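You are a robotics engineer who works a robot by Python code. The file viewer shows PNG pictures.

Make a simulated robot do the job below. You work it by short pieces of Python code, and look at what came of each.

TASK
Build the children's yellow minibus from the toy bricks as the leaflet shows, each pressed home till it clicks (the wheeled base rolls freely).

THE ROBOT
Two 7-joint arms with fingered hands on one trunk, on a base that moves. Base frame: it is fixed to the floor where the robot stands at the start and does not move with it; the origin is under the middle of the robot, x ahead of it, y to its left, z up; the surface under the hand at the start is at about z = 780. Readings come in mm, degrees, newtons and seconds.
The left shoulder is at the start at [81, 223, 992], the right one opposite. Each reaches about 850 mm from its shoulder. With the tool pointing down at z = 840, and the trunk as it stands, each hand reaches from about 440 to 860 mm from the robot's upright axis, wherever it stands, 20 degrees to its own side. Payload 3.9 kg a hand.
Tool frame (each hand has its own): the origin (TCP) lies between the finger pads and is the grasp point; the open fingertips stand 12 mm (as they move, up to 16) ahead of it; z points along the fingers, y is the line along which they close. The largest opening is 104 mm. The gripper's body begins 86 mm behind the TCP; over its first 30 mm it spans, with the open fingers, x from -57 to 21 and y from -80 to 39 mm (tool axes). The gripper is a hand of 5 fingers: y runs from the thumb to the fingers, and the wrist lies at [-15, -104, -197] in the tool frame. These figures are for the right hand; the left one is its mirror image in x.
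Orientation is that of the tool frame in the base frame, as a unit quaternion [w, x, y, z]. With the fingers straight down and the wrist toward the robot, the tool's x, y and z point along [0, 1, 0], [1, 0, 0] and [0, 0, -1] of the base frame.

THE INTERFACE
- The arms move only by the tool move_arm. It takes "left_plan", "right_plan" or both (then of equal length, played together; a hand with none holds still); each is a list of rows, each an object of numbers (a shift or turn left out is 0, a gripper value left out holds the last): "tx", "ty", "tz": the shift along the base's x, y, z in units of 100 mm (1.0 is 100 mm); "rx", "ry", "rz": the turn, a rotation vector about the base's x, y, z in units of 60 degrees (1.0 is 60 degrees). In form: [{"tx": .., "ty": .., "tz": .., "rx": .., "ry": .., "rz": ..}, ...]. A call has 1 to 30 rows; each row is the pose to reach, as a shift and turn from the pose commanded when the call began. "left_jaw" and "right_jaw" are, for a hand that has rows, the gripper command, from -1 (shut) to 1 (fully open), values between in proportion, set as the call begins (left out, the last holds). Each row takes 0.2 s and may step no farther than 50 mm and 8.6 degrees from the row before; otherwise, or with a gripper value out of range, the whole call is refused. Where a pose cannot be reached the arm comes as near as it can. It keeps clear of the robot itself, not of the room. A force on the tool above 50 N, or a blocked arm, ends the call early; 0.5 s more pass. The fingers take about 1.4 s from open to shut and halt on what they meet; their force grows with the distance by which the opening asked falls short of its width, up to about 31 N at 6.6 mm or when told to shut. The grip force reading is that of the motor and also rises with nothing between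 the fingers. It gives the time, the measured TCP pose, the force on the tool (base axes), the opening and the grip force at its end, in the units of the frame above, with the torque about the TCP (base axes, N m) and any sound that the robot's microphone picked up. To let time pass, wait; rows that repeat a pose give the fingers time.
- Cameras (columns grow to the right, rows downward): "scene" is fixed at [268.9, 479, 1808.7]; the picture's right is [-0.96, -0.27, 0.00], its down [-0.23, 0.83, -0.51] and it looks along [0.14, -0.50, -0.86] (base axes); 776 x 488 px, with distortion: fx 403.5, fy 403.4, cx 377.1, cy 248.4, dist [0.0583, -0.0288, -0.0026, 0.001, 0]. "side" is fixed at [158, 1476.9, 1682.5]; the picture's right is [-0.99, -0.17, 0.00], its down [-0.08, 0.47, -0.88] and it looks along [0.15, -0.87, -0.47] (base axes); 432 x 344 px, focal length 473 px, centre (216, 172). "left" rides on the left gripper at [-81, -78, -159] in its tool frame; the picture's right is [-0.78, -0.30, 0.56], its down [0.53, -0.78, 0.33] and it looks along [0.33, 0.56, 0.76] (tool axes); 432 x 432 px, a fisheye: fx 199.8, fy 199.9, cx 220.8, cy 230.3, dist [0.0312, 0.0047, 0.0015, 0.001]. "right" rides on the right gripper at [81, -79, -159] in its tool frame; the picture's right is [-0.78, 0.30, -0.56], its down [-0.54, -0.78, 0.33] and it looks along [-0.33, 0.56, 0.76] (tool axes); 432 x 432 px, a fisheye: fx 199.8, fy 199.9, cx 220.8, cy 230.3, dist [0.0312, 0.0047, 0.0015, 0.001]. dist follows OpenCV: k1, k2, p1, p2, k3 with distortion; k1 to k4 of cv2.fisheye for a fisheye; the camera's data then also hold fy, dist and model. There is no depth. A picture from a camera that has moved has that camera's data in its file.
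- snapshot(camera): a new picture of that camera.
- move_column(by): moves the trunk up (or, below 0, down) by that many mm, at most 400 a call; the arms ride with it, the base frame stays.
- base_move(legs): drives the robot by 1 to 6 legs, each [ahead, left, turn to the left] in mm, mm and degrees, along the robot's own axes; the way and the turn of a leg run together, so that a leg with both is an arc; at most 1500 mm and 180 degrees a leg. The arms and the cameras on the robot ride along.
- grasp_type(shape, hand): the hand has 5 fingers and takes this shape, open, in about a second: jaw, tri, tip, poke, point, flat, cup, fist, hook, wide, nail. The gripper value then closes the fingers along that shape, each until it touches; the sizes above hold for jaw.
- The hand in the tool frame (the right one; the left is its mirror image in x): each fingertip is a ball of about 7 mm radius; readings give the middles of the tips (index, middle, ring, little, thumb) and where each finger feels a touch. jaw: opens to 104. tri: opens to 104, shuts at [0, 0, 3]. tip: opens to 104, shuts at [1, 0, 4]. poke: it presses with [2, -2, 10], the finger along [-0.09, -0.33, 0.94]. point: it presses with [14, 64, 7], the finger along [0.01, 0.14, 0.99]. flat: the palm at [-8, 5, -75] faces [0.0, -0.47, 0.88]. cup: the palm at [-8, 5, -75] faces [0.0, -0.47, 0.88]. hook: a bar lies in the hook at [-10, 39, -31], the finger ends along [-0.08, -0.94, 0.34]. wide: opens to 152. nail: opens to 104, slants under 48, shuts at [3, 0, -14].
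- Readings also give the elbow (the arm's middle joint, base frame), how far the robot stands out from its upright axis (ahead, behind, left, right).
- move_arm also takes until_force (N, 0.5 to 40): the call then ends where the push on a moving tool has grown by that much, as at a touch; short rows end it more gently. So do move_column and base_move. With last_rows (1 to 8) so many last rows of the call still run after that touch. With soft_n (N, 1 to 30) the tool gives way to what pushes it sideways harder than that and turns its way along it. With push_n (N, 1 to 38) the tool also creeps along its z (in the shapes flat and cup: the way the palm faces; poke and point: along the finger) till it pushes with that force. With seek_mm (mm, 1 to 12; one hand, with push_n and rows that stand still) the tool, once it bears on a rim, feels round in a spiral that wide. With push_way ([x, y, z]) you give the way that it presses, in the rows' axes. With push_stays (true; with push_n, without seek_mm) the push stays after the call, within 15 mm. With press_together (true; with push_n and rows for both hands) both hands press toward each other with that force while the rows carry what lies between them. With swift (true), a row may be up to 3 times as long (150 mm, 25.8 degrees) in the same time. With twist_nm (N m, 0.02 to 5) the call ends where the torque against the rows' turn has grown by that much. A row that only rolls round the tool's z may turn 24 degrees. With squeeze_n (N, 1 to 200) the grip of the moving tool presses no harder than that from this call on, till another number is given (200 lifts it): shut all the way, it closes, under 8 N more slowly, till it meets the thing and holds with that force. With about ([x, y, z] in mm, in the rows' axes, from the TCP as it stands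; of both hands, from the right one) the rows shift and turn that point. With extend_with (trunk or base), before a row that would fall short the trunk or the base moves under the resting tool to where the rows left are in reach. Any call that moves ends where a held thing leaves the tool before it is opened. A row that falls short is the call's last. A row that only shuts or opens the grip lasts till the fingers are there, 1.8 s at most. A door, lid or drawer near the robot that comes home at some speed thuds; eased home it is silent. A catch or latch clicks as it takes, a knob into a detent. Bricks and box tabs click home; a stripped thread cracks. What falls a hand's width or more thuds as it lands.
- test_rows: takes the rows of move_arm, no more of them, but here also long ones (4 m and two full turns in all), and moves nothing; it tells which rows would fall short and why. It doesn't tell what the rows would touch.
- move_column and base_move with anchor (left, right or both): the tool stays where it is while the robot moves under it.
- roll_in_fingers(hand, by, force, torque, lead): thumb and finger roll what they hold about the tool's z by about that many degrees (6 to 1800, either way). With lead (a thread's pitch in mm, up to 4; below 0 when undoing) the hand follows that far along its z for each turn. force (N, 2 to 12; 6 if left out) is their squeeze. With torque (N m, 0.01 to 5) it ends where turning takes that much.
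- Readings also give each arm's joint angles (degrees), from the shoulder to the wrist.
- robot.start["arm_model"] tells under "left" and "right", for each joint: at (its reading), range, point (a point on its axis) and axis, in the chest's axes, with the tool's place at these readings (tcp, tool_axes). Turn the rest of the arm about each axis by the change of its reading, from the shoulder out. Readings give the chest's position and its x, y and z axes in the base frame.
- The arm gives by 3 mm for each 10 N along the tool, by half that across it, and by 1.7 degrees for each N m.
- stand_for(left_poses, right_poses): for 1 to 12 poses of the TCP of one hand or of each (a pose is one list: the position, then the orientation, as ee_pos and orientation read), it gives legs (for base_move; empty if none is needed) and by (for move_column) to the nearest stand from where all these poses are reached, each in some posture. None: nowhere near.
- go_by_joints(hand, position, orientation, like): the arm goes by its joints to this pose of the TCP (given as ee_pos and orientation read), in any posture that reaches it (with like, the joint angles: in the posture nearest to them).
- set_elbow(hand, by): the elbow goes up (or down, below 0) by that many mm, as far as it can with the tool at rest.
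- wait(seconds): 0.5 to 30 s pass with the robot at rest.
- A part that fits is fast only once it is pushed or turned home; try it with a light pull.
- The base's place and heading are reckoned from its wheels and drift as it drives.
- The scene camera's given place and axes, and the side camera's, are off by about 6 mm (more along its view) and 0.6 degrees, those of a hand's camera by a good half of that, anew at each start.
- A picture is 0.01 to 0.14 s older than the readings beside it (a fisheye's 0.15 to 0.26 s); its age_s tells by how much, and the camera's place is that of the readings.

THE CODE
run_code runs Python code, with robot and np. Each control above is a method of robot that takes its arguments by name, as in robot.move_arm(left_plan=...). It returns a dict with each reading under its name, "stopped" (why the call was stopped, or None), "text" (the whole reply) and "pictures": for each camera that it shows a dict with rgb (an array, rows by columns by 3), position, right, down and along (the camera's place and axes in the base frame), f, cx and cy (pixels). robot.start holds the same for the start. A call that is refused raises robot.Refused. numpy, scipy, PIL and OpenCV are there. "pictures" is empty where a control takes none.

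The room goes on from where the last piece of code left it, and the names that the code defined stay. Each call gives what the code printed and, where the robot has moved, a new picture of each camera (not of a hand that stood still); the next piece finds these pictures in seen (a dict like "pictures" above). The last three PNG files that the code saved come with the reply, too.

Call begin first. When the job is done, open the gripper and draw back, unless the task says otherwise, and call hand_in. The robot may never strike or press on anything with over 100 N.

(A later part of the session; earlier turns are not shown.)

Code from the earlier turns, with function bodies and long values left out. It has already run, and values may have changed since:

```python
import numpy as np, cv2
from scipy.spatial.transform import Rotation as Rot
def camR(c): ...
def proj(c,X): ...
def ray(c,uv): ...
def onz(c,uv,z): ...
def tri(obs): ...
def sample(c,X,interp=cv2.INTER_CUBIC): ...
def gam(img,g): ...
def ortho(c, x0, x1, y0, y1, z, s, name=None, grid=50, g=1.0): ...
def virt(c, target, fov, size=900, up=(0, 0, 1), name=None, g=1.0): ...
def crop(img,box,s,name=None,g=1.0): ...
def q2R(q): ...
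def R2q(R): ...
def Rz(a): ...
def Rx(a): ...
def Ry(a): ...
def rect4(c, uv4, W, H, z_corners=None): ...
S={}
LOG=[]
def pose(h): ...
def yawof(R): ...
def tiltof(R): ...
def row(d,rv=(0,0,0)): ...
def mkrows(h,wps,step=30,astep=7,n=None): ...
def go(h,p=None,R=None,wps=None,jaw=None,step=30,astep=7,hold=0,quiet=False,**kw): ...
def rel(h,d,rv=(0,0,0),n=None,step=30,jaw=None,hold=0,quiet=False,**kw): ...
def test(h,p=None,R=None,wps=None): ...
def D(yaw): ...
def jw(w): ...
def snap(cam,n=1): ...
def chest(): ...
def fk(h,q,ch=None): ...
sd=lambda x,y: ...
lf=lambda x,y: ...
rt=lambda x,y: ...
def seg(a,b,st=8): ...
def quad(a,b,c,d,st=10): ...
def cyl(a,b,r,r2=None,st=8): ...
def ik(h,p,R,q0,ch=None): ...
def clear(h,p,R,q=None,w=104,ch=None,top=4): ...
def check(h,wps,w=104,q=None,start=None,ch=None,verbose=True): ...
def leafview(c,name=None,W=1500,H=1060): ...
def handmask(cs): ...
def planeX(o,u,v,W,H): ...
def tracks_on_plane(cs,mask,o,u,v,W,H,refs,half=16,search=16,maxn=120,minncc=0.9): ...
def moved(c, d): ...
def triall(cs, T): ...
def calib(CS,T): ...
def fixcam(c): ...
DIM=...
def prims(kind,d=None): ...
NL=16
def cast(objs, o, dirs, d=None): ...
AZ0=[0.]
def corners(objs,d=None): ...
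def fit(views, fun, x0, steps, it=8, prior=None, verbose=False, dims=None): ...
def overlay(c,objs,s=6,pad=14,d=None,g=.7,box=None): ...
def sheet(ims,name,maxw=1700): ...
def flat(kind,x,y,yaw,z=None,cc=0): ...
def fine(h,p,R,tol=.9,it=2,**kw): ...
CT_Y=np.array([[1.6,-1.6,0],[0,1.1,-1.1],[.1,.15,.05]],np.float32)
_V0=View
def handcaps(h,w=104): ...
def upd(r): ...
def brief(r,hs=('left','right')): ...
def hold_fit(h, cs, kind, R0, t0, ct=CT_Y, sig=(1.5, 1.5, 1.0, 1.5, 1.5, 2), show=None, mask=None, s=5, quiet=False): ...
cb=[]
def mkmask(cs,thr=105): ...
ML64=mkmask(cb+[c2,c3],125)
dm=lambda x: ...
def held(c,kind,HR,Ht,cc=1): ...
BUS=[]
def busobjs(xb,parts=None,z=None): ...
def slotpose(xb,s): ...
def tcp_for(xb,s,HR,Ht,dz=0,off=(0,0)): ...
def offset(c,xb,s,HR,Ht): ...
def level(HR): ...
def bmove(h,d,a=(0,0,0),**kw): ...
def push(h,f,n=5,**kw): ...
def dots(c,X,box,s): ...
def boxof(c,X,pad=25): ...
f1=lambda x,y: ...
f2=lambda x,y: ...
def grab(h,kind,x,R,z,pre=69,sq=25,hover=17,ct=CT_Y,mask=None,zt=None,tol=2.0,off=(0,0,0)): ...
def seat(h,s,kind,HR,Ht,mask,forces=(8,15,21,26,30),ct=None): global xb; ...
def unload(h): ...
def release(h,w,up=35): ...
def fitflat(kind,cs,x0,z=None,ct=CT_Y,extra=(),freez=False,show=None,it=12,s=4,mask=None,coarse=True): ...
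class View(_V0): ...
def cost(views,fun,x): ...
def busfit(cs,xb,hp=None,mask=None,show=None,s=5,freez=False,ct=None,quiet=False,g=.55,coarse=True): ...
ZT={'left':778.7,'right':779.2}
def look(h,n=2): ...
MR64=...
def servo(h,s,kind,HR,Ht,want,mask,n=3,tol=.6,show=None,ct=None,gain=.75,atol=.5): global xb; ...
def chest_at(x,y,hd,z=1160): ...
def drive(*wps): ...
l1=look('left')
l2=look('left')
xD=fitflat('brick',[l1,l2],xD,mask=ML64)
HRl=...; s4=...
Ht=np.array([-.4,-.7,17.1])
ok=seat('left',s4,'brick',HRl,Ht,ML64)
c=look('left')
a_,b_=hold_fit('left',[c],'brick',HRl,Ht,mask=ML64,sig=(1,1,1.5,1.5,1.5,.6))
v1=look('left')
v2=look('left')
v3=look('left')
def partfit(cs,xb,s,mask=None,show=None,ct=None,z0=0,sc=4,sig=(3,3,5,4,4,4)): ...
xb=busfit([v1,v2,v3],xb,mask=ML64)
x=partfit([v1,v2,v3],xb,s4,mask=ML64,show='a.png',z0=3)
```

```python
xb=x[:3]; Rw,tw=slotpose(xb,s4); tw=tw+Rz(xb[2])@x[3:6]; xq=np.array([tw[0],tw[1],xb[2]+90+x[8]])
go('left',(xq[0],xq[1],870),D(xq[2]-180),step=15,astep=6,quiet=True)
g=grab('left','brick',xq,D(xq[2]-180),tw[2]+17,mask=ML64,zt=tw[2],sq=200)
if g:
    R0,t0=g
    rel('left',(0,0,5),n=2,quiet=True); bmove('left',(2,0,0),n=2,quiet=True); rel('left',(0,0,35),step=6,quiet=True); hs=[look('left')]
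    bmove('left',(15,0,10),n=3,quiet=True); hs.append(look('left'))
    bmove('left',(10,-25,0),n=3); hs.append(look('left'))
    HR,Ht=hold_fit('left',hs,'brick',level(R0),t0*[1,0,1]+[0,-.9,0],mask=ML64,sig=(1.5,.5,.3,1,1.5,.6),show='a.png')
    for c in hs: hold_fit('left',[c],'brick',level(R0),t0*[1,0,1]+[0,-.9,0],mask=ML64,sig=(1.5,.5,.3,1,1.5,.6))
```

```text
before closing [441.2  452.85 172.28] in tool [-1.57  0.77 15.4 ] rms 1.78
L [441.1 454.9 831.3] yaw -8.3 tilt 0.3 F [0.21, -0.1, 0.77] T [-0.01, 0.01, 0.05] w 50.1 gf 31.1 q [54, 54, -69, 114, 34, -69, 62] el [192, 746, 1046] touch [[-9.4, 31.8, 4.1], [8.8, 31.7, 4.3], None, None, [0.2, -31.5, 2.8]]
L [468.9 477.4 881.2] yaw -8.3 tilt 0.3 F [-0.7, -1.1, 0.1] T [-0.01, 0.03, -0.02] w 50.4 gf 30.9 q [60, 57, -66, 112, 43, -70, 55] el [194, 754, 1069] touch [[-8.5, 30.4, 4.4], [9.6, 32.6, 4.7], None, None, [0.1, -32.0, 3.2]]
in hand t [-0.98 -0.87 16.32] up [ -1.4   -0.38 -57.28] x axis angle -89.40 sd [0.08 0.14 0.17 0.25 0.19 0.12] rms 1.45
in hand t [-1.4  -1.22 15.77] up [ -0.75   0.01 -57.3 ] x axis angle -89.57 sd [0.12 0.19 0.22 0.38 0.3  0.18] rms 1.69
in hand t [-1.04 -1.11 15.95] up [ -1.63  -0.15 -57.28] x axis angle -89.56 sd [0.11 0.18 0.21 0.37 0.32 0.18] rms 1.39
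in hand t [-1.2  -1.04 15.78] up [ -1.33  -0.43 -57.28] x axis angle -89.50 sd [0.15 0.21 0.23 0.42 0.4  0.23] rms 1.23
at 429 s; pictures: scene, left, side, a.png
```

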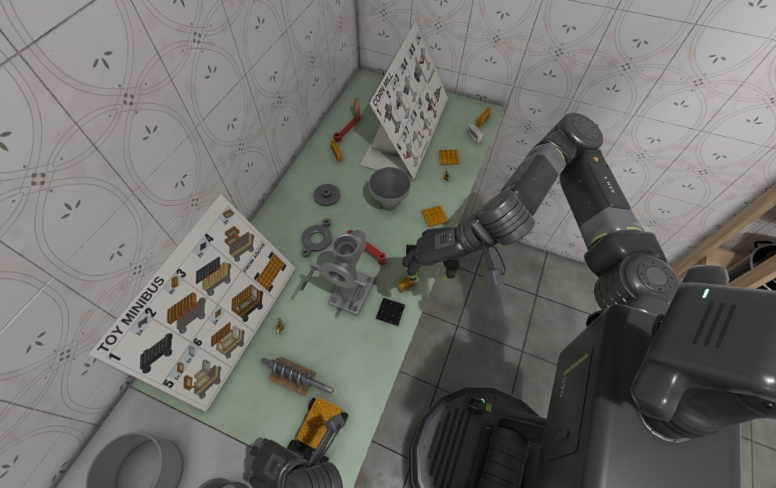

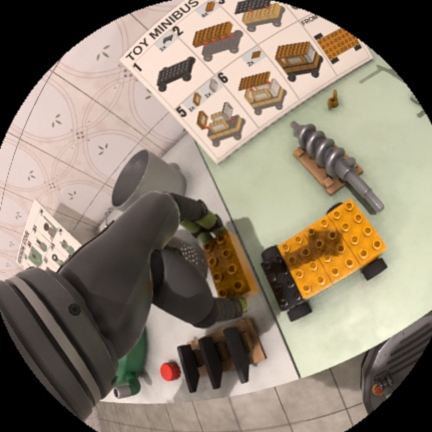

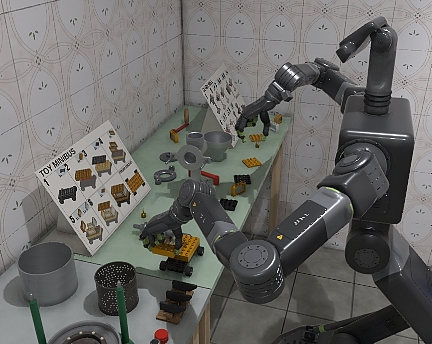

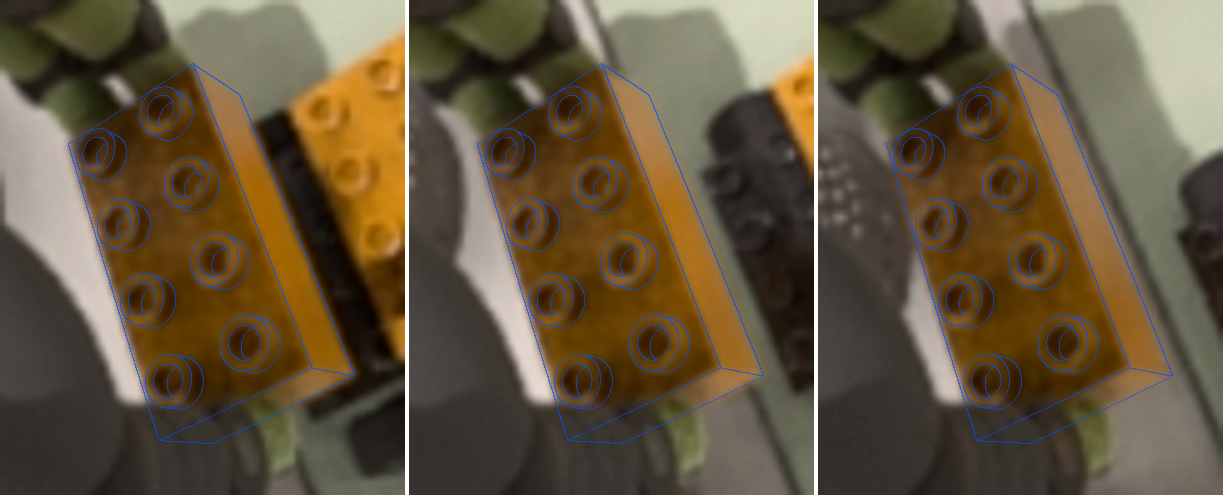

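```python
HRl=HR; Ht=np.array([-1.3,-1.,15.7])
def hop(h,d,a=(0,0,0),up=6,**kw):
    d=Rz(xb[2])@np.array(d,float); a=Rz(xb[2])@np.array(a,float); z=np.array([0,0,1.])
    rows=[row(d*[.5,.5,0]+z*(max(d[2],0)+up*.7),a*.5),row(d*[1,1,0]+z*(max(d[2],0)+up),a)]
    H=max(d[2],0)+up-d[2]; n=int(np.ceil(H/2))
    rows+=[row(d+z*H*(1-i/n),a) for i in range(1,n+1)]
    r=upd(robot.move_arm(**{h+'_plan':rows},**kw))
    if r['stopped']: brief(r,[h])
    return r
xb=busfit(hs[1:],xb,hp=('brick',HRl,Ht),mask=ML64)
p,R=tcp_for(xb,s4,HRl,Ht,dz=46,off=(3,0)); go('left',p,R,step=10,quiet=True)
def meas(tag):
    global xb
    c=look('left'); x=busfit([c],xb,hp=('brick',HRl,Ht),mask=ML64,quiet=True,coarse=False); print(tag,end=' '); return offset(c,x,s4,HRl,Ht)[0]
meas('start')
for i in range(3): rel('left',(0,0,-3),n=3,quiet=True); meas('down3')
for i in range(3): hop('left',(0,0,0)); meas('hop0')
for i in range(2): hop('left',(0,1,0)); meas('hop+1')
for i in range(2): hop('left',(0,-1,0)); meas('hop-1')
rel('left',(0,0,-3),n=3,quiet=True); meas('down3')
```

```text
bus [437.73 404.51  81.54] sd [0.01 0.01 0.02] rms 2.54
start offset along,across,up [ 1.18  0.03 44.66] turn [-0.05  0.09 -0.32]
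down3 offset along,across,up [ 1.28 -1.46 40.94] turn [-0.06  0.06 -0.28]
down3 offset along,across,up [ 1.25 -2.43 39.49] turn [-0.14  0.09 -0.3 ]
down3 offset along,across,up [ 1.43 -1.22 35.68] turn [ 0.05  0.08 -0.27]
hop0 offset along,across,up [ 2.07 -2.12 36.17] turn [-0.07  0.03 -0.32]
hop0 offset along,across,up [ 1.57 -1.02 35.51] turn [-0.01  0.05 -0.33]
hop0 offset along,across,up [ 2.42 -1.5  36.32] turn [-0.02  0.05 -0.26]
hop+1 offset along,across,up [ 1.37  1.34 35.54] turn [-0.04  0.09 -0.2 ]
hop+1 offset along,across,up [ 0.98  2.25 36.97] turn [-0.03  0.05 -0.21]
hop-1 offset along,across,up [ 1.9   0.3  35.45] turn [-0.03  0.14 -0.26]
hop-1 offset along,across,up [ 1.87 -0.39 36.06] turn [-0.1   0.02 -0.25]
down3 offset along,across,up [ 1.57 -1.19 33.43] turn [-0.08  0.09 -0.29]
at 450 s; pictures: scene, left, side
```

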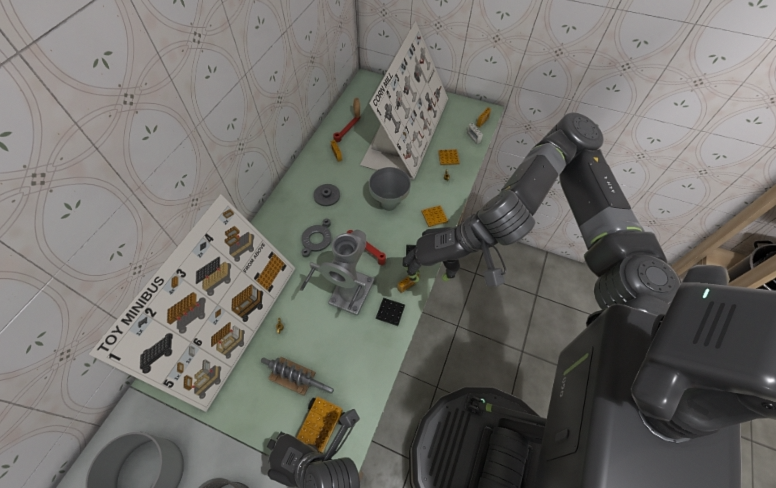

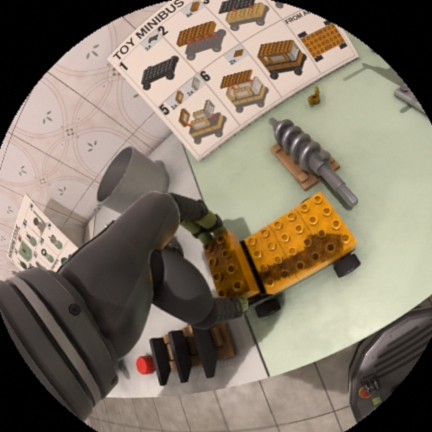

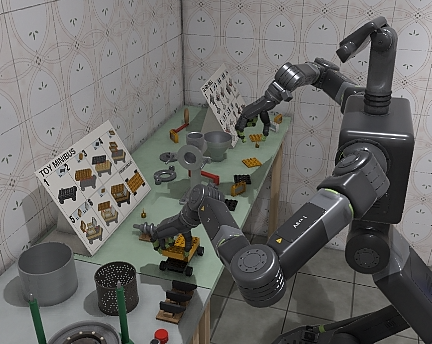

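```python
def land(h,s,kind,HR,Ht,mask,want=(0,0),tol=(.65,.65),atol=.6,tries=8,m0=None,ct=None,zland=4.4,show='a.png',sc=4):
    # hover 1.5 mm over the studs, creep down with 3 N, measure; retry round the mean of what was measured
    global xb
    want=np.array(want,float)
    def meas(tag,coarse=False):
        global xb
        c=look(h); xb=busfit([c],xb,hp=(kind,HR,Ht),mask=mask,quiet=True,ct=ct,coarse=coarse,show=show,s=sc); print(tag,'bus',xb,'rms %.2f'%fit.rms,end=' ')
        return offset(c,xb,s,HR,Ht)
    d,a=meas('now',True); m=d.copy(); n=1
    for i in range(tries):
        good=(np.abs(d[:2]-want)<tol).all() and abs(a[2])<atol
        if good and d[2]<zland+3.2:
            r=rel(h,(0,0,0),n=5,push_n=3,quiet=True); d,a=meas('landed F%.1f'%S[h+'_force'][2])
            if (np.abs(d[:2]-want)<np.array(tol)+.2).all() and d[2]<zland+1.3: return True
            m[2]=d[2]-.8; m[:2]+=(d[:2]-m[:2])/(n+1)
        e=np.r_[want,zland+2.0]-m
        if np.abs(e[:2]).max()>8: print('too far'); return False
        t=-a*[.5,.5,.8]*(np.abs(a)>[.5,.5,.25])
        if np.linalg.norm(e)<2.5: hop(h,e,t,up=2.5,until_force=3)
        else: bmove(h,e,t,n=3+int(np.linalg.norm(e)/3),quiet=True,until_force=3)
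        m=m+e; d,a=meas('try'); n=min(n+1,3); m+=(d-m)/n
    return False
def press(h,forces=(12,20,25,28),n=5,**kw):
    for f in forces:
        r=push(h,f,n=n,**kw)
        if 'click' in r['text']: return True
        if r['stopped']: break
    return False
d=meas('now'); bmove('left',(2.2-d[0],.5,0),n=2,quiet=True); rel('left',(0,0,-(d[2]-10)),step=3,until_force=3,quiet=True)
ok=land('left',s4,'brick',HRl,Ht,ML64,want=(.1,.1))
print(ok)
if ok: ok=press('left')
c=look('left'); xb=busfit([c],xb,hp=('brick',HRl,Ht),mask=ML64,show='a.png',s=4); offset(c,xb,s4,HRl,Ht)
```

```text
now offset along,across,up [ 1.59 -1.2  33.43] turn [-0.08  0.09 -0.31]
now bus [436.72 404.07  81.52] rms 2.33 offset along,across,up [1.91 0.21 8.91] turn [-0.09  0.08 -0.27]
try bus [437.87 404.11  81.54] rms 2.45 offset along,across,up [ 0.67 -0.16  7.69] turn [0.01 0.09 0.23]
try bus [437.48 403.29  81.62] rms 2.41 offset along,across,up [ 0.03 -0.18  8.08] turn [-0.06  0.05  0.25]
try bus [437.83 402.61  81.59] rms 2.39 offset along,across,up [0.92 0.59 5.85] turn [-0.02  0.11  0.28]
try bus [437.62 402.58  81.62] rms 2.44 offset along,across,up [ 1.66 -0.58  6.07] turn [-0.06  0.13  0.19]
try bus [436.76 402.63  81.62] rms 2.45 offset along,across,up [0.67 0.6  7.99] turn [0.03 0.13 0.17]
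try bus [438.13 403.23  81.52] rms 2.37 offset along,across,up [ 0.25 -0.32  5.5 ] turn [-0.07  0.05  0.31]
landed F3.7 bus [437.67 402.68  81.55] rms 2.41 offset along,across,up [ 0.77 -0.38  4.94] turn [-0.26  0.09  0.24]
True
push 12 [447.4 450.7 828.5] F [-1.27, -0.19, 8.25] [-2.3, 0.1, 11.7] T [0.02, 0.07, -0.01] w 48.6 [[-9.2, 31.5, 4.4], [9.7, 30.1, 3.6], None, None, [0.4, -33.0, 2.8]] []
push 20 [447.8 451.2 827. ] F [-2.13, 0.35, 16.45] [-2.6, 0.2, 18.9] T [-0.04, 0.09, -0.06] w 48.6 [[-9.0, 30.2, 4.1], [8.7, 31.4, 4.6], None, None, [0.0, -33.0, 4.2]] []
push 25 [447.6 449.7 825.5] F [-1.86, 0.37, 21.67] [-0.9, 1.0, 24.1] T [0.04, 0.21, -0.01] w 48.8 [[-8.0, 29.6, 3.8], [8.4, 31.0, 4.5], None, None, [0.1, -32.9, 3.5]] ['heard: click']
bus [438.44 400.91  81.68] sd [0.01 0.01 0.02] rms 2.37
offset along,across,up [-0.33 -0.97 -0.88] turn [-0.61  0.35  0.09]
at 469 s; pictures: scene, left, side, a.png
```

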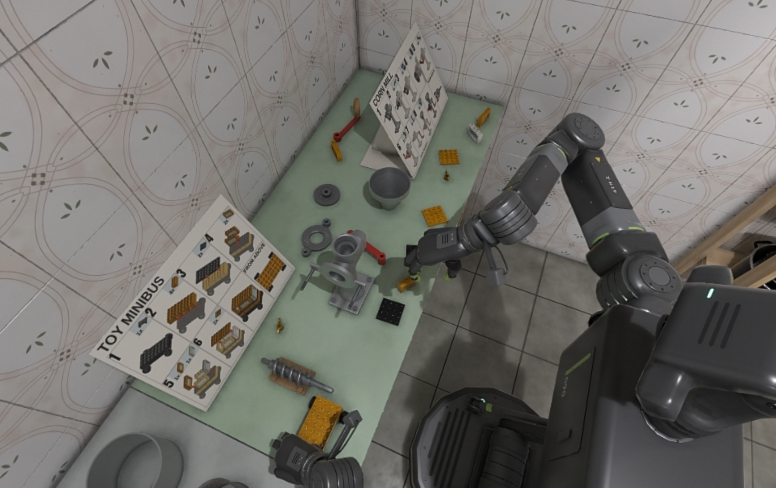

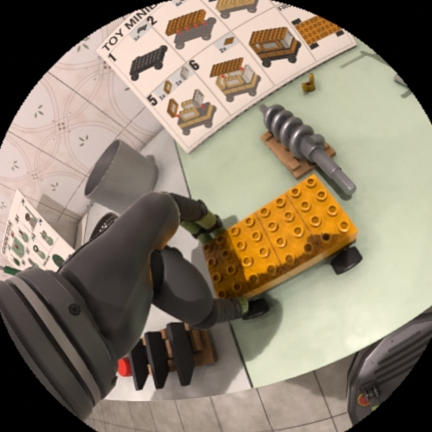

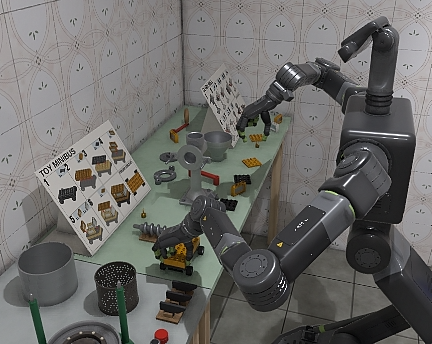

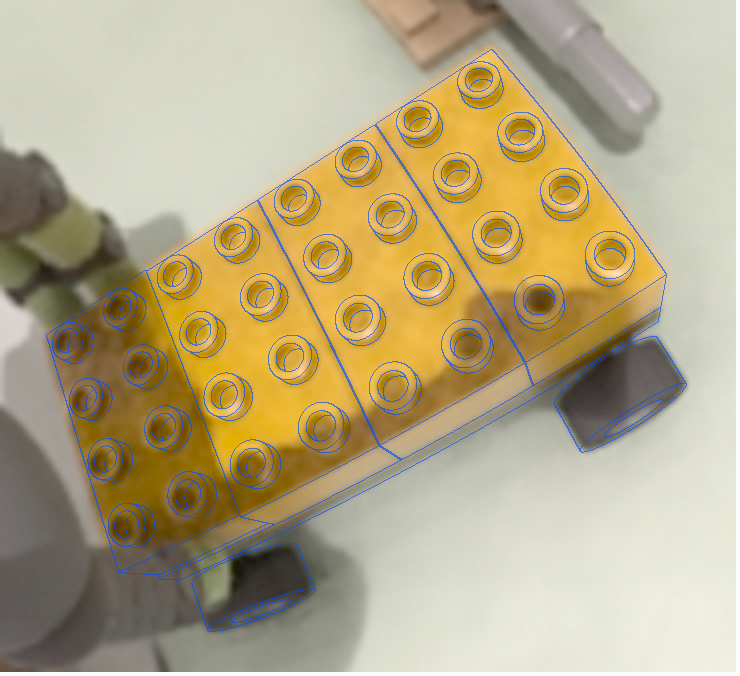

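```python
release('left',78)
v1=look('left')
go('left',(440,490,870),D(-45),step=15,astep=6,quiet=True); v2=look('left')
go('left',(470,440,870),D(-80),step=15,astep=6,quiet=True); v3=look('left')
xb=busfit([v1,v2,v3],xb,mask=ML64)
x=partfit([v1,v2,v3],xb,s4,mask=ML64,z0=0)
BUS.append(s4)
go('left',(390,300,880),D(-60),step=25,astep=6,quiet=True); p1=look('left')
go('left',(340,170,830),D(-60),step=20,astep=6,quiet=True); p2=look('left')
cs=[p1,p2,l1,l2]
xP=fitflat('plate',cs,[352,70,-2],ct=None)
V=[View(c,[flat('plate',*xP)]) for c in cs]; dm=lambda x:{**DIM,'hp':x[3],'sh':x[4]}
x=fit(V,lambda x,i:[flat('plate',*x[:3])],[*xP,4.8,4.4],[.5,.5,.7,.5,.5],it=12,dims=dm); print(x,fit.sd,fit.rms)
xW=fitflat('win',cs,[320,-22,55])
V=[View(c,[flat('win',*xW)],ct=CT_Y) for c in cs]; dw=lambda x:{**DIM,'hw':x[3],'wfx':x[4],'wft':x[5],'wfb':x[6]}
xw=fit(V,lambda x,i:[flat('win',*x[:3])],[*xW,38.4,8,6,9],[.5,.5,.7,.5,.5,.5,.5],it=15,dims=dw); print(xw,fit.sd,fit.rms)
sheet([overlay(c,[flat('plate',*x[:3])],d=dm(x),s=6,pad=6,g=.5) for c in cs[:2]]+[overlay(c,[flat('win',*xw[:3])],d=dw(xw),s=7,pad=6,g=.8) for c in cs[:2]],'a.png')
```

```text
load 24.6 z 825.4; load 10.2 z 825.5; load 4.8 z 826.8; 
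L [445.2 452.  858.6] yaw -7.6 tilt 1.5 F [0.0, 0.5, 0.2] T [0.02, -0.01, 0.01] w 77.1 gf 0.1 q [55, 55, -65, 115, 38, -72, 61] el [194, 748, 1051] 
bus [438.51 402.63  81.93] sd [0.01 0.01 0.02] rms 2.75
bus [438.52 402.73  81.94] part offset [-0.31 -0.39 -0.42] turn [-0.97  1.47  0.16] sd [0.06 0.05 0.07 0.1  0.15 0.05] rms 2.60
plate [354.43  69.64  -3.74] sd [0.03 0.03 0.05] rms 2.26
[354.19  69.96  -3.82   5.46   4.25] [0.03 0.03 0.05 0.05 0.07] 2.265266598707579
win [327.32 -21.86  51.53] sd [0.07 0.12 0.21] rms 1.63
[327.64 -23.6   52.46  36.97   4.68   6.27   5.87] [0.08 0.16 0.21 0.17 0.2  0.2  0.2 ] 1.5472691611032559
at 486 s; pictures: scene, left, side, a.png
```

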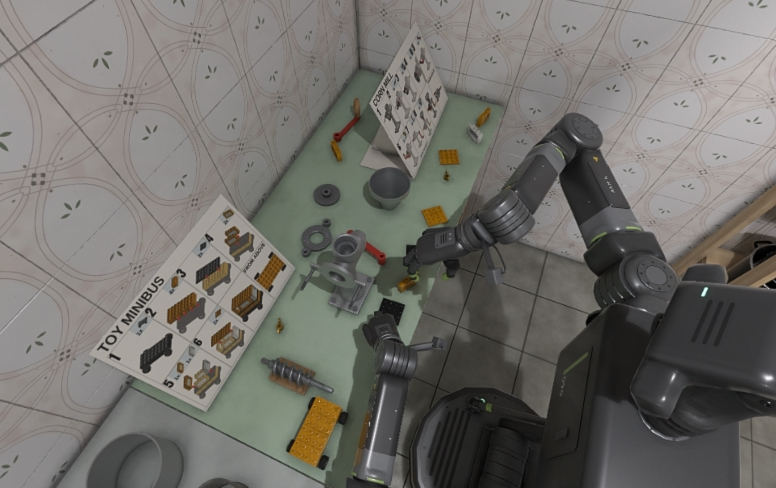

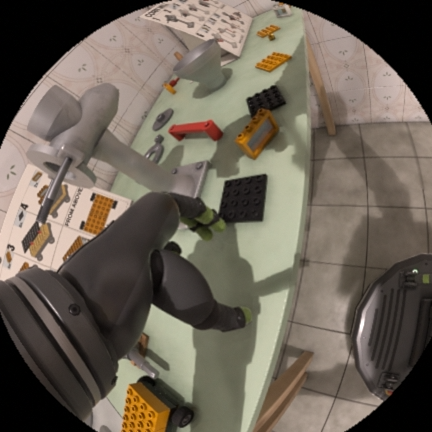

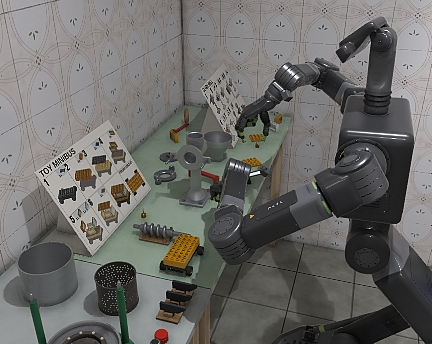

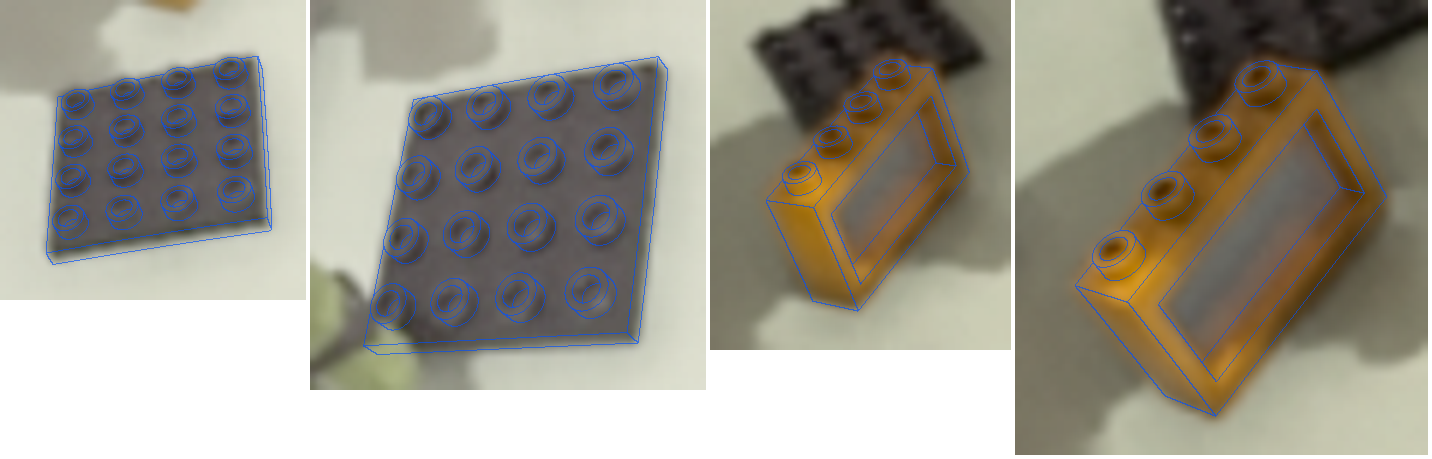

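```python
DIM.update(hp=6.,wfx=5.,wft=6.,wfb=6.)
def parkL(): go('left',(370,640,1010),D(-30),step=35,quiet=True)
go('left',wps=[((340,260,900),D(-60)),((370,450,1000),D(-40))],step=30,quiet=True); parkL()
RP=D(xP[2])
wps=[((290,60,900),RP),((340,50,835),RP)]
check('right',wps+[((xP[0],xP[1],793),RP)],w=80)
go('right',*wps[0],step=25,jaw=jw(80),quiet=True); r1=look('right')
go('right',*wps[1],step=15,quiet=True); r2=look('right')
go('right',(xP[0],xP[1],815),RP,step=10); r3=look('right')
xP=fitflat('plate',[r1,r2,r3],xP,ct=None,show='a.png',mask=MR64)
```

```text
to [290.  60. 900.] err 0 q [76, 62, -89, 137, 39, -77, 77] el [55, -221, 1119] [('mill', ('idx', 55)), ('bar', ('mid', 152)), ('auger', ('idx', 255))]
to [340.  50. 835.] err 0 q [71, 57, -92, 123, 33, -67, 75] el [73, -207, 1093] [('mill', ('palm', 42)), ('bar', ('mid', 104)), ('ring', ('mid', 222))]
to [354.43  69.64 793.  ] err 0 q [66, 50, -93, 116, 27, -65, 78] el [94, -187, 1067] [('mill', ('mid', 18)), ('bar', ('lit', 92)), ('auger', ('idx', 206))]
R [355.8  69.3 816.1] yaw -3.6 tilt 0.1 F [0.0, -0.1, 0.1] T [-0.02, 0.0, -0.01] w 81.3 gf 0.0 q [69, 51, -92, 119, 30, -67, 77] el [94, -194, 1075] 
plate [351.96  69.83  -3.8 ] sd [0.05 0.04 0.07] rms 1.91
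at 499 s; pictures: scene, right, left, side, a.png
```

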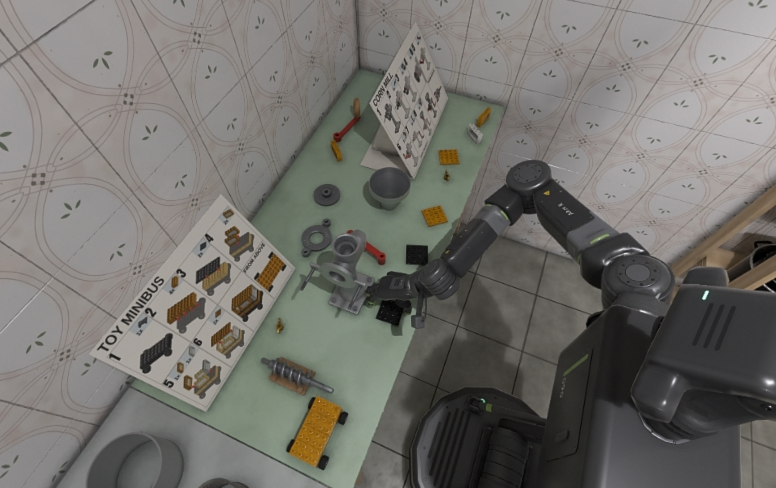

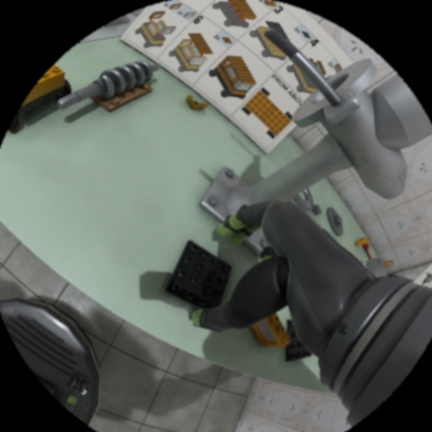

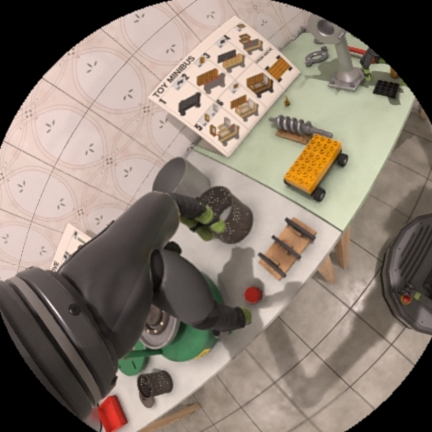

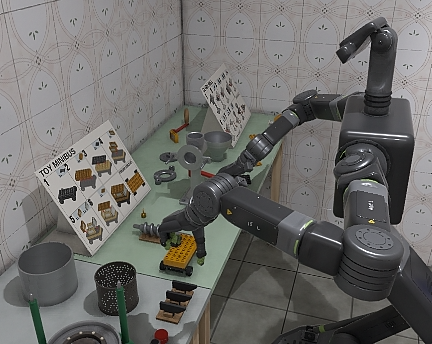

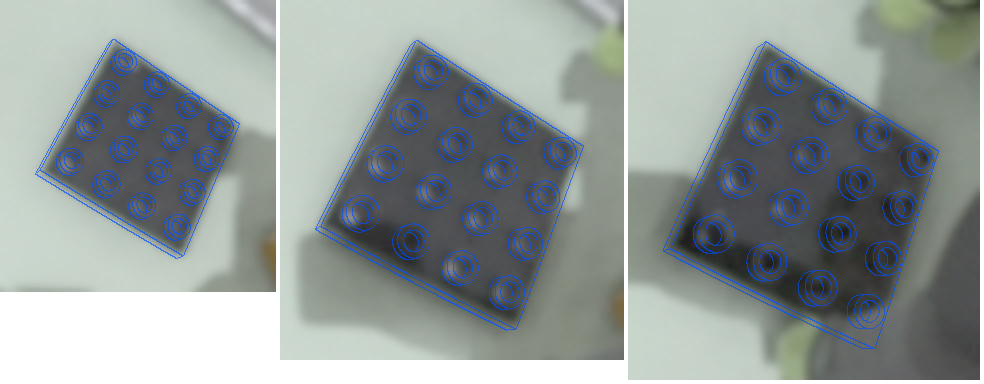

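```python
GAM=[2.2]
_V1=View
class View(_V1):
    def __init__(s,c,objs,**kw):
        c=dict(c); c['rgb']=255*(c['rgb']/255.)**GAM[0]*(1.25 if GAM[0]>1 else 1)+4*(c['rgb'].max(2,keepdims=True)>3)
        _V1.__init__(s,c,objs,**kw)
for gm in(1.,1.6,2.2):
    GAM[0]=gm; print('gamma',gm)
    DIM['zt']=ZT['right']
    for c in(r2,r3): fitflat('plate',[c],xP,ct=None,mask=MR64,freez=True,coarse=False)
    fitflat('plate',[r1,r2,r3],xP,ct=None,mask=MR64,freez=True,coarse=False,show='a.png')
    DIM['zt']=ZT['left']
    fitflat('plate',[p1,p2,l1,l2],xP,ct=None,mask=ML64,freez=True,coarse=False)
    for c in(l1,l2): fitflat('brick',[c],xD,mask=ML64,freez=True,coarse=False)
    busfit([v1,v2,v3],xb,mask=ML64,freez=True,coarse=False)
```

```text
gamma 1.0
plate [351.49  70.91  -3.76 780.24] sd [0.13 0.08 0.1  0.21] rms 2.06
plate [351.3   71.18  -3.61 781.02] sd [0.15 0.14 0.15 0.27] rms 1.80
plate [352.21  69.59  -3.8  778.71] sd [0.08 0.07 0.07 0.14] rms 1.91
plate [353.63  70.84  -3.88 779.33] sd [0.04 0.06 0.05 0.07] rms 2.17
brick [376.78 254.08 130.16 776.57] sd [0.13 0.08 0.13 0.27] rms 1.35
brick [376.35 255.35 130.29 780.13] sd [0.25 0.09 0.19 0.37] rms 1.49
bus [438.48 402.79  82.03 778.77] sd [0.01 0.01 0.01 0.03] rms 2.65
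gamma 1.6
plate [354.01  67.89  -3.8  775.88] sd [0.14 0.07 0.12 0.18] rms 2.13
plate [353.34  67.9   -3.51 776.8 ] sd [0.23 0.17 0.18 0.38] rms 1.79
plate [353.11  68.39  -3.85 777.94] sd [0.1  0.06 0.07 0.15] rms 1.93
plate [353.33  71.43  -3.83 780.08] sd [0.04 0.06 0.04 0.06] rms 2.23
brick [375.41 254.77 130.12 779.86] sd [0.08 0.05 0.08 0.15] rms 1.82
brick [376.19 255.37 130.37 780.25] sd [0.17 0.06 0.13 0.25] rms 1.93
bus [438.44 402.97  82.04 779.14] sd [0.01 0.01 0.01 0.03] rms 2.92
gamma 2.2
plate [352.81  68.71  -3.76 778.72] sd [0.2  0.09 0.15 0.3 ] rms 1.91
plate [351.98  69.22  -3.78 780.09] sd [0.37 0.22 0.26 0.57] rms 1.57
plate [352.32  69.02  -3.82 780.06] sd [0.11 0.07 0.1  0.19] rms 1.73
plate [352.86  72.47  -3.74 781.26] sd [0.05 0.07 0.06 0.08] rms 2.12
brick [375.4  254.79 130.13 779.91] sd [0.07 0.04 0.07 0.13] rms 2.08
brick [376.55 255.35 130.33 779.64] sd [0.18 0.06 0.13 0.28] rms 2.04
bus [438.37 403.12  82.05 779.4 ] sd [0.01 0.01 0.01 0.02] rms 2.91
at 499 s; pictures: a.png
```

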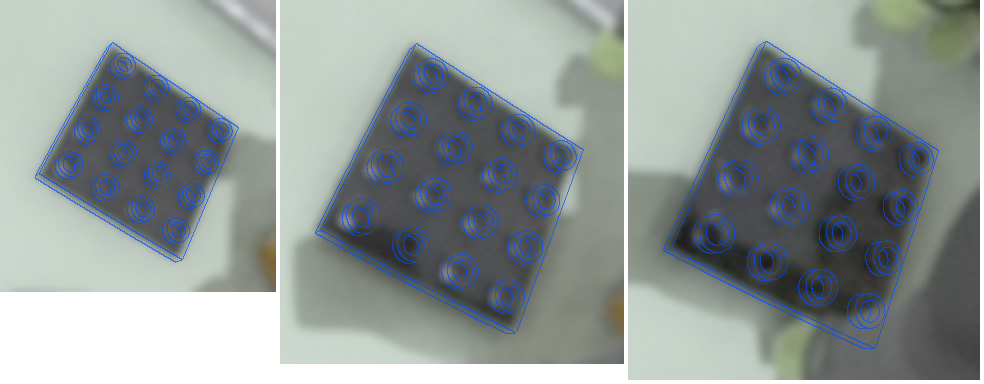

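```python
GAM[0]=2.2; ZT={'left':779.7,'right':779.7}; DIM.update(zt=779.7,hp=6.4); HCC=[5]
class View(_V0):
    def __init__(s,c,objs,ct=None,k=1.,**kw):
        c=dict(c); c['rgb']=255*(c['rgb']/255.)**2.2*1.25+4*(c['rgb'].max(2,keepdims=True)>3)
        s.k=k; s.dark=[2,4]+([0] if ct is None else [])
        _V0.__init__(s,c,objs,pad=int(9*max(1,k*.7)),ss=3 if k==1 else 2,**kw)
        if ct is not None: s.I=s.I@ct.T
    def bp(s,a): return cv2.GaussianBlur(a,(0,0),.5 if s.k==1 else s.k*.7)-cv2.GaussianBlur(a,(0,0),1.8*s.k)
    def maps(s,objs,d=None,setl=False):
        lab=cast(objs,np.asarray(s.c['position']),s.dirs,d).reshape(s.h*s.ss,s.w*s.ss)
        if s.k>1: lab=np.where(lab<0,-1,np.where(lab%NL==10,999,lab//NL))
        else: lab=np.where((lab>=0)&np.isin(lab//NL,s.dark)&(lab%NL<=4),lab//NL*NL,lab)
        if setl: s.labs=[l for l,n in zip(*np.unique(lab,return_counts=True)) if l>=0 and n>3*s.ss**2]
        return np.array([s.bp(cv2.GaussianBlur(cv2.resize((lab==l).astype(np.float32),(s.w,s.h),interpolation=cv2.INTER_AREA),(0,0),s.sig)).ravel() for l in s.labs]).T
def busfit(cs,xb,hp=None,mask=None,show=None,s=5,freez=False,ct=None,quiet=False,g=.55,coarse=True):
    AZ0[0]=np.radians(xb[2]); xb=np.array(xb[:3],float)
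    ex=lambda c:[held(c,*hp,cc=HCC[0])] if hp else []
    fun=lambda x,i:busobjs(x)+ex(cs[i])
    starts=[xb]
    if coarse: starts.append(fit([View(c,busobjs(xb),mask=mask,ct=ct,k=2.5) for c in cs],fun,xb,[1.2,1.2,1.5],it=7))
    V=[View(c,busobjs(starts[-1]),mask=mask,ct=ct) for c in cs]
    cand=starts+[starts[-1]+np.r_[Rz(xb[2])[:2,:2]@[a,b],0] for a in(-2.5,0,2.5) for b in(-1.5,0,1.5) if a or b] if coarse else starts
    x=cand[int(np.argmin([cost(V,fun,x) for x in cand]))] if coarse else xb
    if freez: x=fit(V,lambda x,i:busobjs(x[:3],z=x[3])+ex(cs[i]),[*x,DIM['zt']],[.4,.4,.5,.5],it=10)
    else: x=fit(V,fun,x,[.4,.4,.5],it=10)
    if not quiet: print('bus',x,'sd',fit.sd,'rms %.2f'%fit.rms)
    if show: sheet([overlay(c,busobjs(x,z=x[3] if freez else None)+ex(c),s=s,pad=8,g=g) for c in cs],show)
    return x
V=[View(c,[flat('base',438,405,81.5)],mask=ML64) for c in cb[:3]]
dm=lambda x:{**DIM,'base_lo':x[3],'base_hi':x[4],'wr':x[5],'wx':x[6],'wy0':x[7],'wy1':x[8]}
x=fit(V,lambda x,i:[flat('base',*x[:3])],[438,405,81.5,21,31,14,49,34,46],[.5,.5,.7,.7,.5,.5,.5,.5,.5],it=12,dims=dm); print(x,fit.sd,fit.rms)
busfit([v1,v2,v3],xb,mask=ML64,freez=True,coarse=False)
fitflat('plate',[p1,p2,l1,l2],xP,ct=None,mask=ML64,freez=True,coarse=False)
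fitflat('plate',[r1,r2,r3],xP,ct=None,mask=MR64,freez=True,coarse=False)
xP=fitflat('plate',[r1,r2,r3],xP,ct=None,mask=MR64,coarse=False)
RP=D(xP[2]); fine('right',np.array([xP[0],xP[1],806]),RP,step=5)
r=rel('right',(0,0,-17),n=14,until_force=2); print(S['right_fingertips'])
c=look('right'); xx=fitflat('plate',[c],xP,ct=None,mask=MR64,coarse=False,show='a.png',s=6); print(c['R'].T@(np.r_[xx[:2],779.7]-c['tcp']))
```

```text
[437.79 405.2   81.53  27.1   31.57  14.12  48.84  31.77  46.45] [0.02 0.02 0.02 0.14 0.05 0.02 0.02 0.05 0.03] 2.2684777987943843
bus [438.39 403.15  82.06 779.38] sd [0.01 0.01 0.01 0.03] rms 2.91
plate [353.68  71.29  -3.8  779.7 ] sd [0.04 0.06 0.06 0.07] rms 2.17
plate [352.31  69.37  -3.68 779.72] sd [0.09 0.08 0.12 0.19] rms 1.77
plate [352.31  69.36  -3.66] sd [0.05 0.05 0.12] rms 1.77
R [353.6  70.1 791.9] yaw -3.6 tilt 0.0 F [-0.1, 0.5, 0.7] T [0.0, 0.0, 0.01] w 81.3 gf 0.1 q [66, 50, -93, 117, 26, -65, 78] el [93, -191, 1066] 
   stopped in row 14 (right hand): the force on the tool changed by as much as was asked; the commanded pose now lies on the row's line, as far along as the tool got
[[9.6, 46.5, 4.3], [-7.8, 47.3, 4.0], [-24.1, -6.5, -54.6], [-35.7, -8.8, -62.3], [0.1, -48.5, 3.3]]
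plate [352.82  69.46  -3.51] sd [0.13 0.12 0.26] rms 1.21
[-0.32 -1.2  12.35]
at 504 s; pictures: scene, right, side, a.png
```

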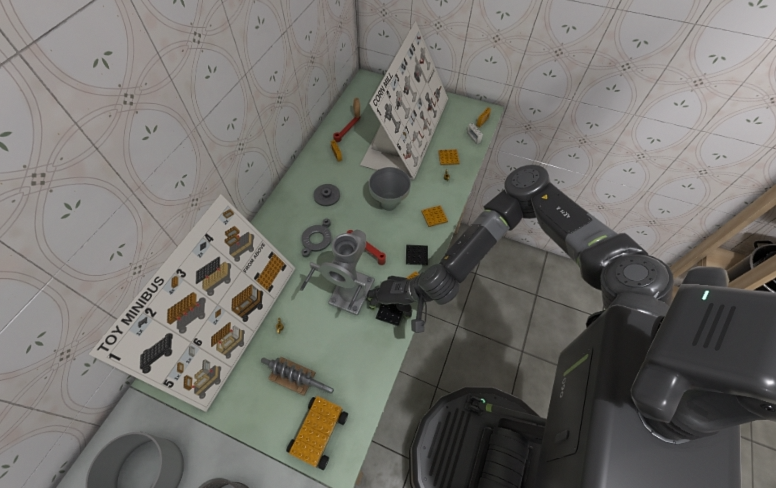

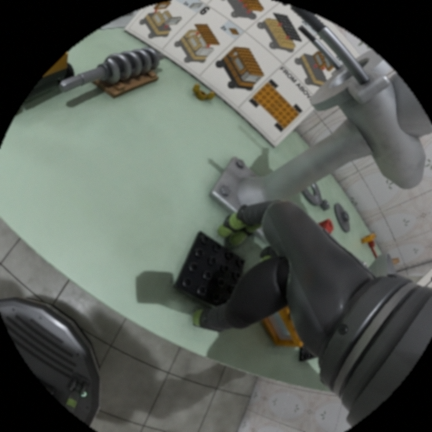

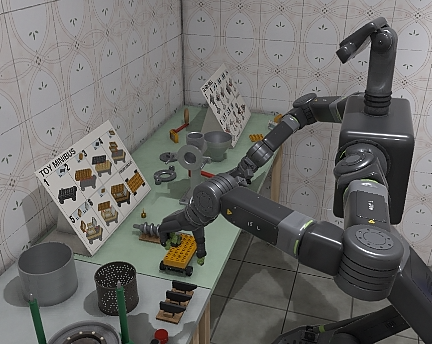

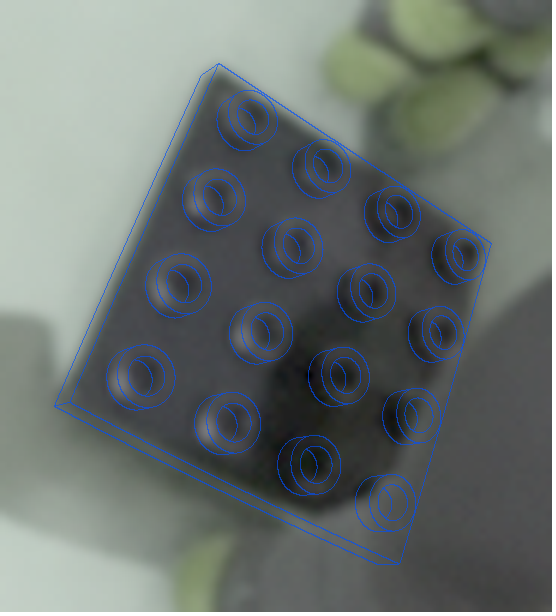

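```python
DIM.update(base_lo=24.,base_hi=31.2,wr=14.,wx=49.,wy0=33.,wy1=46.4)
BUS[:]=[b[:5]+(31.2,) for b in BUS]
rel('right',(0,0,0),n=1,jaw=jw(70),quiet=True)
r=rel('right',(0,0,0),n=8,jaw=-1,squeeze_n=8,push_n=2); print(S['right_fingertips'])
c1=look('right'); brief(LOG[-1],['right'])
r=rel('right',(0,0,12),n=4); c2=look('right'); print(S['right_fingertips'])
sheet([crop(c['rgb'],(150,190,290,350),4,g=.55) for c in(c1,c2)],'a.png')
```

```text
R [353.   69.3 792.8] yaw -3.6 tilt 0.0 F [0.07, -0.16, 2.99] T [-0.02, 0.02, -0.01] w 57.2 gf 4.9 q [66, 50, -93, 117, 26, -65, 78] el [94, -188, 1065] touch [[9.7, 30.7, 7.3], [-9.1, 29.6, 6.6], None, None, [-0.3, -33.7, 7.9]]
[[9.2, 35.7, 4.1], [-9.4, 34.1, 4.5], [-24.9, -6.6, -61.8], [-36.6, -6.8, -66.9], [-0.5, -37.7, 3.2]]
R [353.2  69.1 793.2] yaw -3.6 tilt 0.0 F [-0.22, -0.75, 2.91] T [0.0, 0.02, -0.01] w 56.8 gf 5.3 q [66, 50, -93, 117, 27, -65, 78] el [94, -188, 1065] touch [[9.0, 29.9, 7.1], [-8.9, 30.1, 6.9], None, None, [0.0, -33.2, 7.1]]
R [353.5  70.5 805. ] yaw -3.6 tilt 0.0 F [0.6, -1.3, -0.6] T [0.02, -0.02, -0.05] w 25.0 gf 0.0 q [67, 51, -92, 118, 28, -67, 77] el [94, -194, 1070] 
   stopped in row 4 (right hand): the held thing left the tool; the commanded pose is now the measured one
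[[8.4, 10.4, 3.6], [-8.7, 6.0, 3.9], [-25.4, -7.0, -55.8], [-35.8, -7.6, -61.7], [-0.7, -11.6, 3.5]]
at 511 s; pictures: scene, right, side, a.png
```

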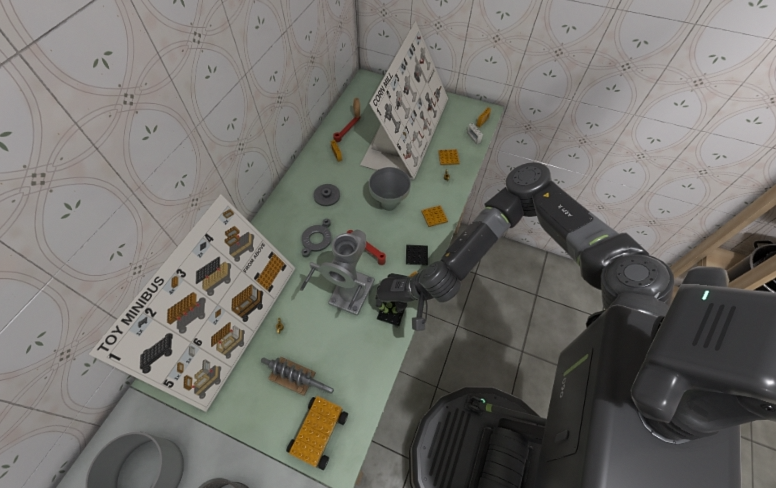

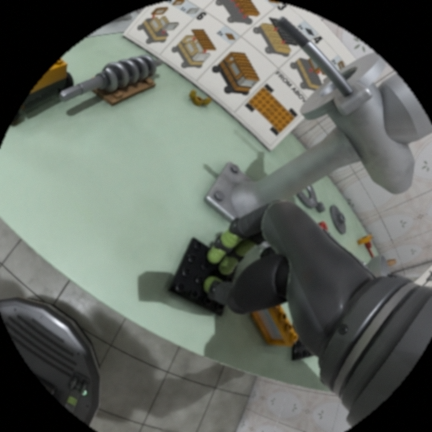

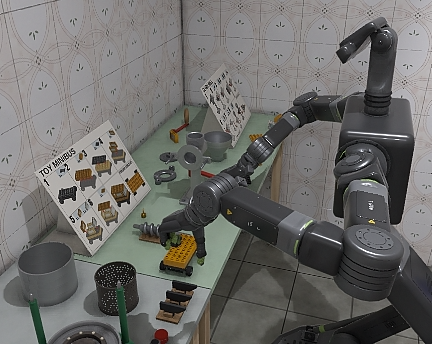

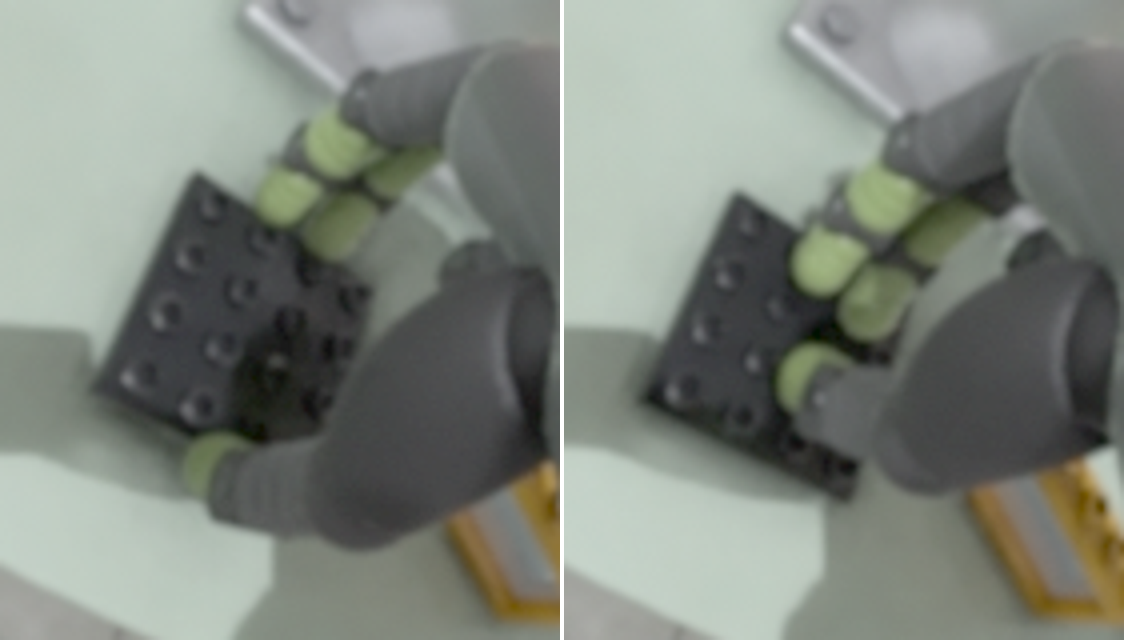

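```python
rel('right',(0,0,10),n=2,jaw=jw(76),quiet=True); rel('right',(0,0,0),n=1,jaw=jw(76),quiet=True)
c=look('right'); xP=fitflat('plate',[c],xP,ct=None,mask=MR64)
RP=D(xP[2]); go('right',(xP[0],xP[1],802),RP,step=5,quiet=True); fine('right',np.array([xP[0],xP[1],800]),RP,step=5)
r=rel('right',(0,0,-11),n=10,until_force=2,quiet=True)
rel('right',(0,0,0),n=1,jaw=jw(70),quiet=True)
for f in(4,10): push('right',f); print(S['right_fingertips'])
```

```text
plate [349.26  69.4   -3.82] sd [0.17 0.16 0.38] rms 1.55
R [347.6  71.4 791.9] yaw -4.1 tilt 0.3 F [0.0, 0.6, -0.2] T [0.0, -0.04, -0.01] w 78.3 gf 0.0 q [64, 51, -92, 118, 25, -67, 78] el [91, -190, 1059] 
   stopped in row 9 (right hand): the force on the tool changed by as much as was asked; the commanded pose now lies on the row's line, as far along as the tool got
push 4 [347.9  70.7 791.9] F [-0.1, -0.06, 3.63] [0.2, 0.4, 1.6] T [-0.04, -0.05, 0.01] w 70.3 [None, [-11.3, 42.1, 12.5], None, None, [4.4, -47.4, 11.1]] []
[[9.6, 42.6, 4.3], [-9.0, 41.5, 4.4], [-24.8, -7.0, -55.4], [-36.4, -8.7, -61.1], [-0.2, -42.2, 2.0]]
push 10 [348.3  69.6 791.1] F [-0.93, -0.6, 9.42] [-1.7, -0.3, 9.5] T [-0.07, -0.04, -0.02] w 70.1 [None, [-11.7, 42.0, 12.1], None, None, [4.7, -48.7, 11.1]] []
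[[9.6, 42.6, 4.3], [-9.0, 41.5, 4.4], [-24.8, -7.0, -55.4], [-36.4, -8.7, -61.1], [-0.2, -42.2, 2.0]]
at 521 s; pictures: scene, right, side
```

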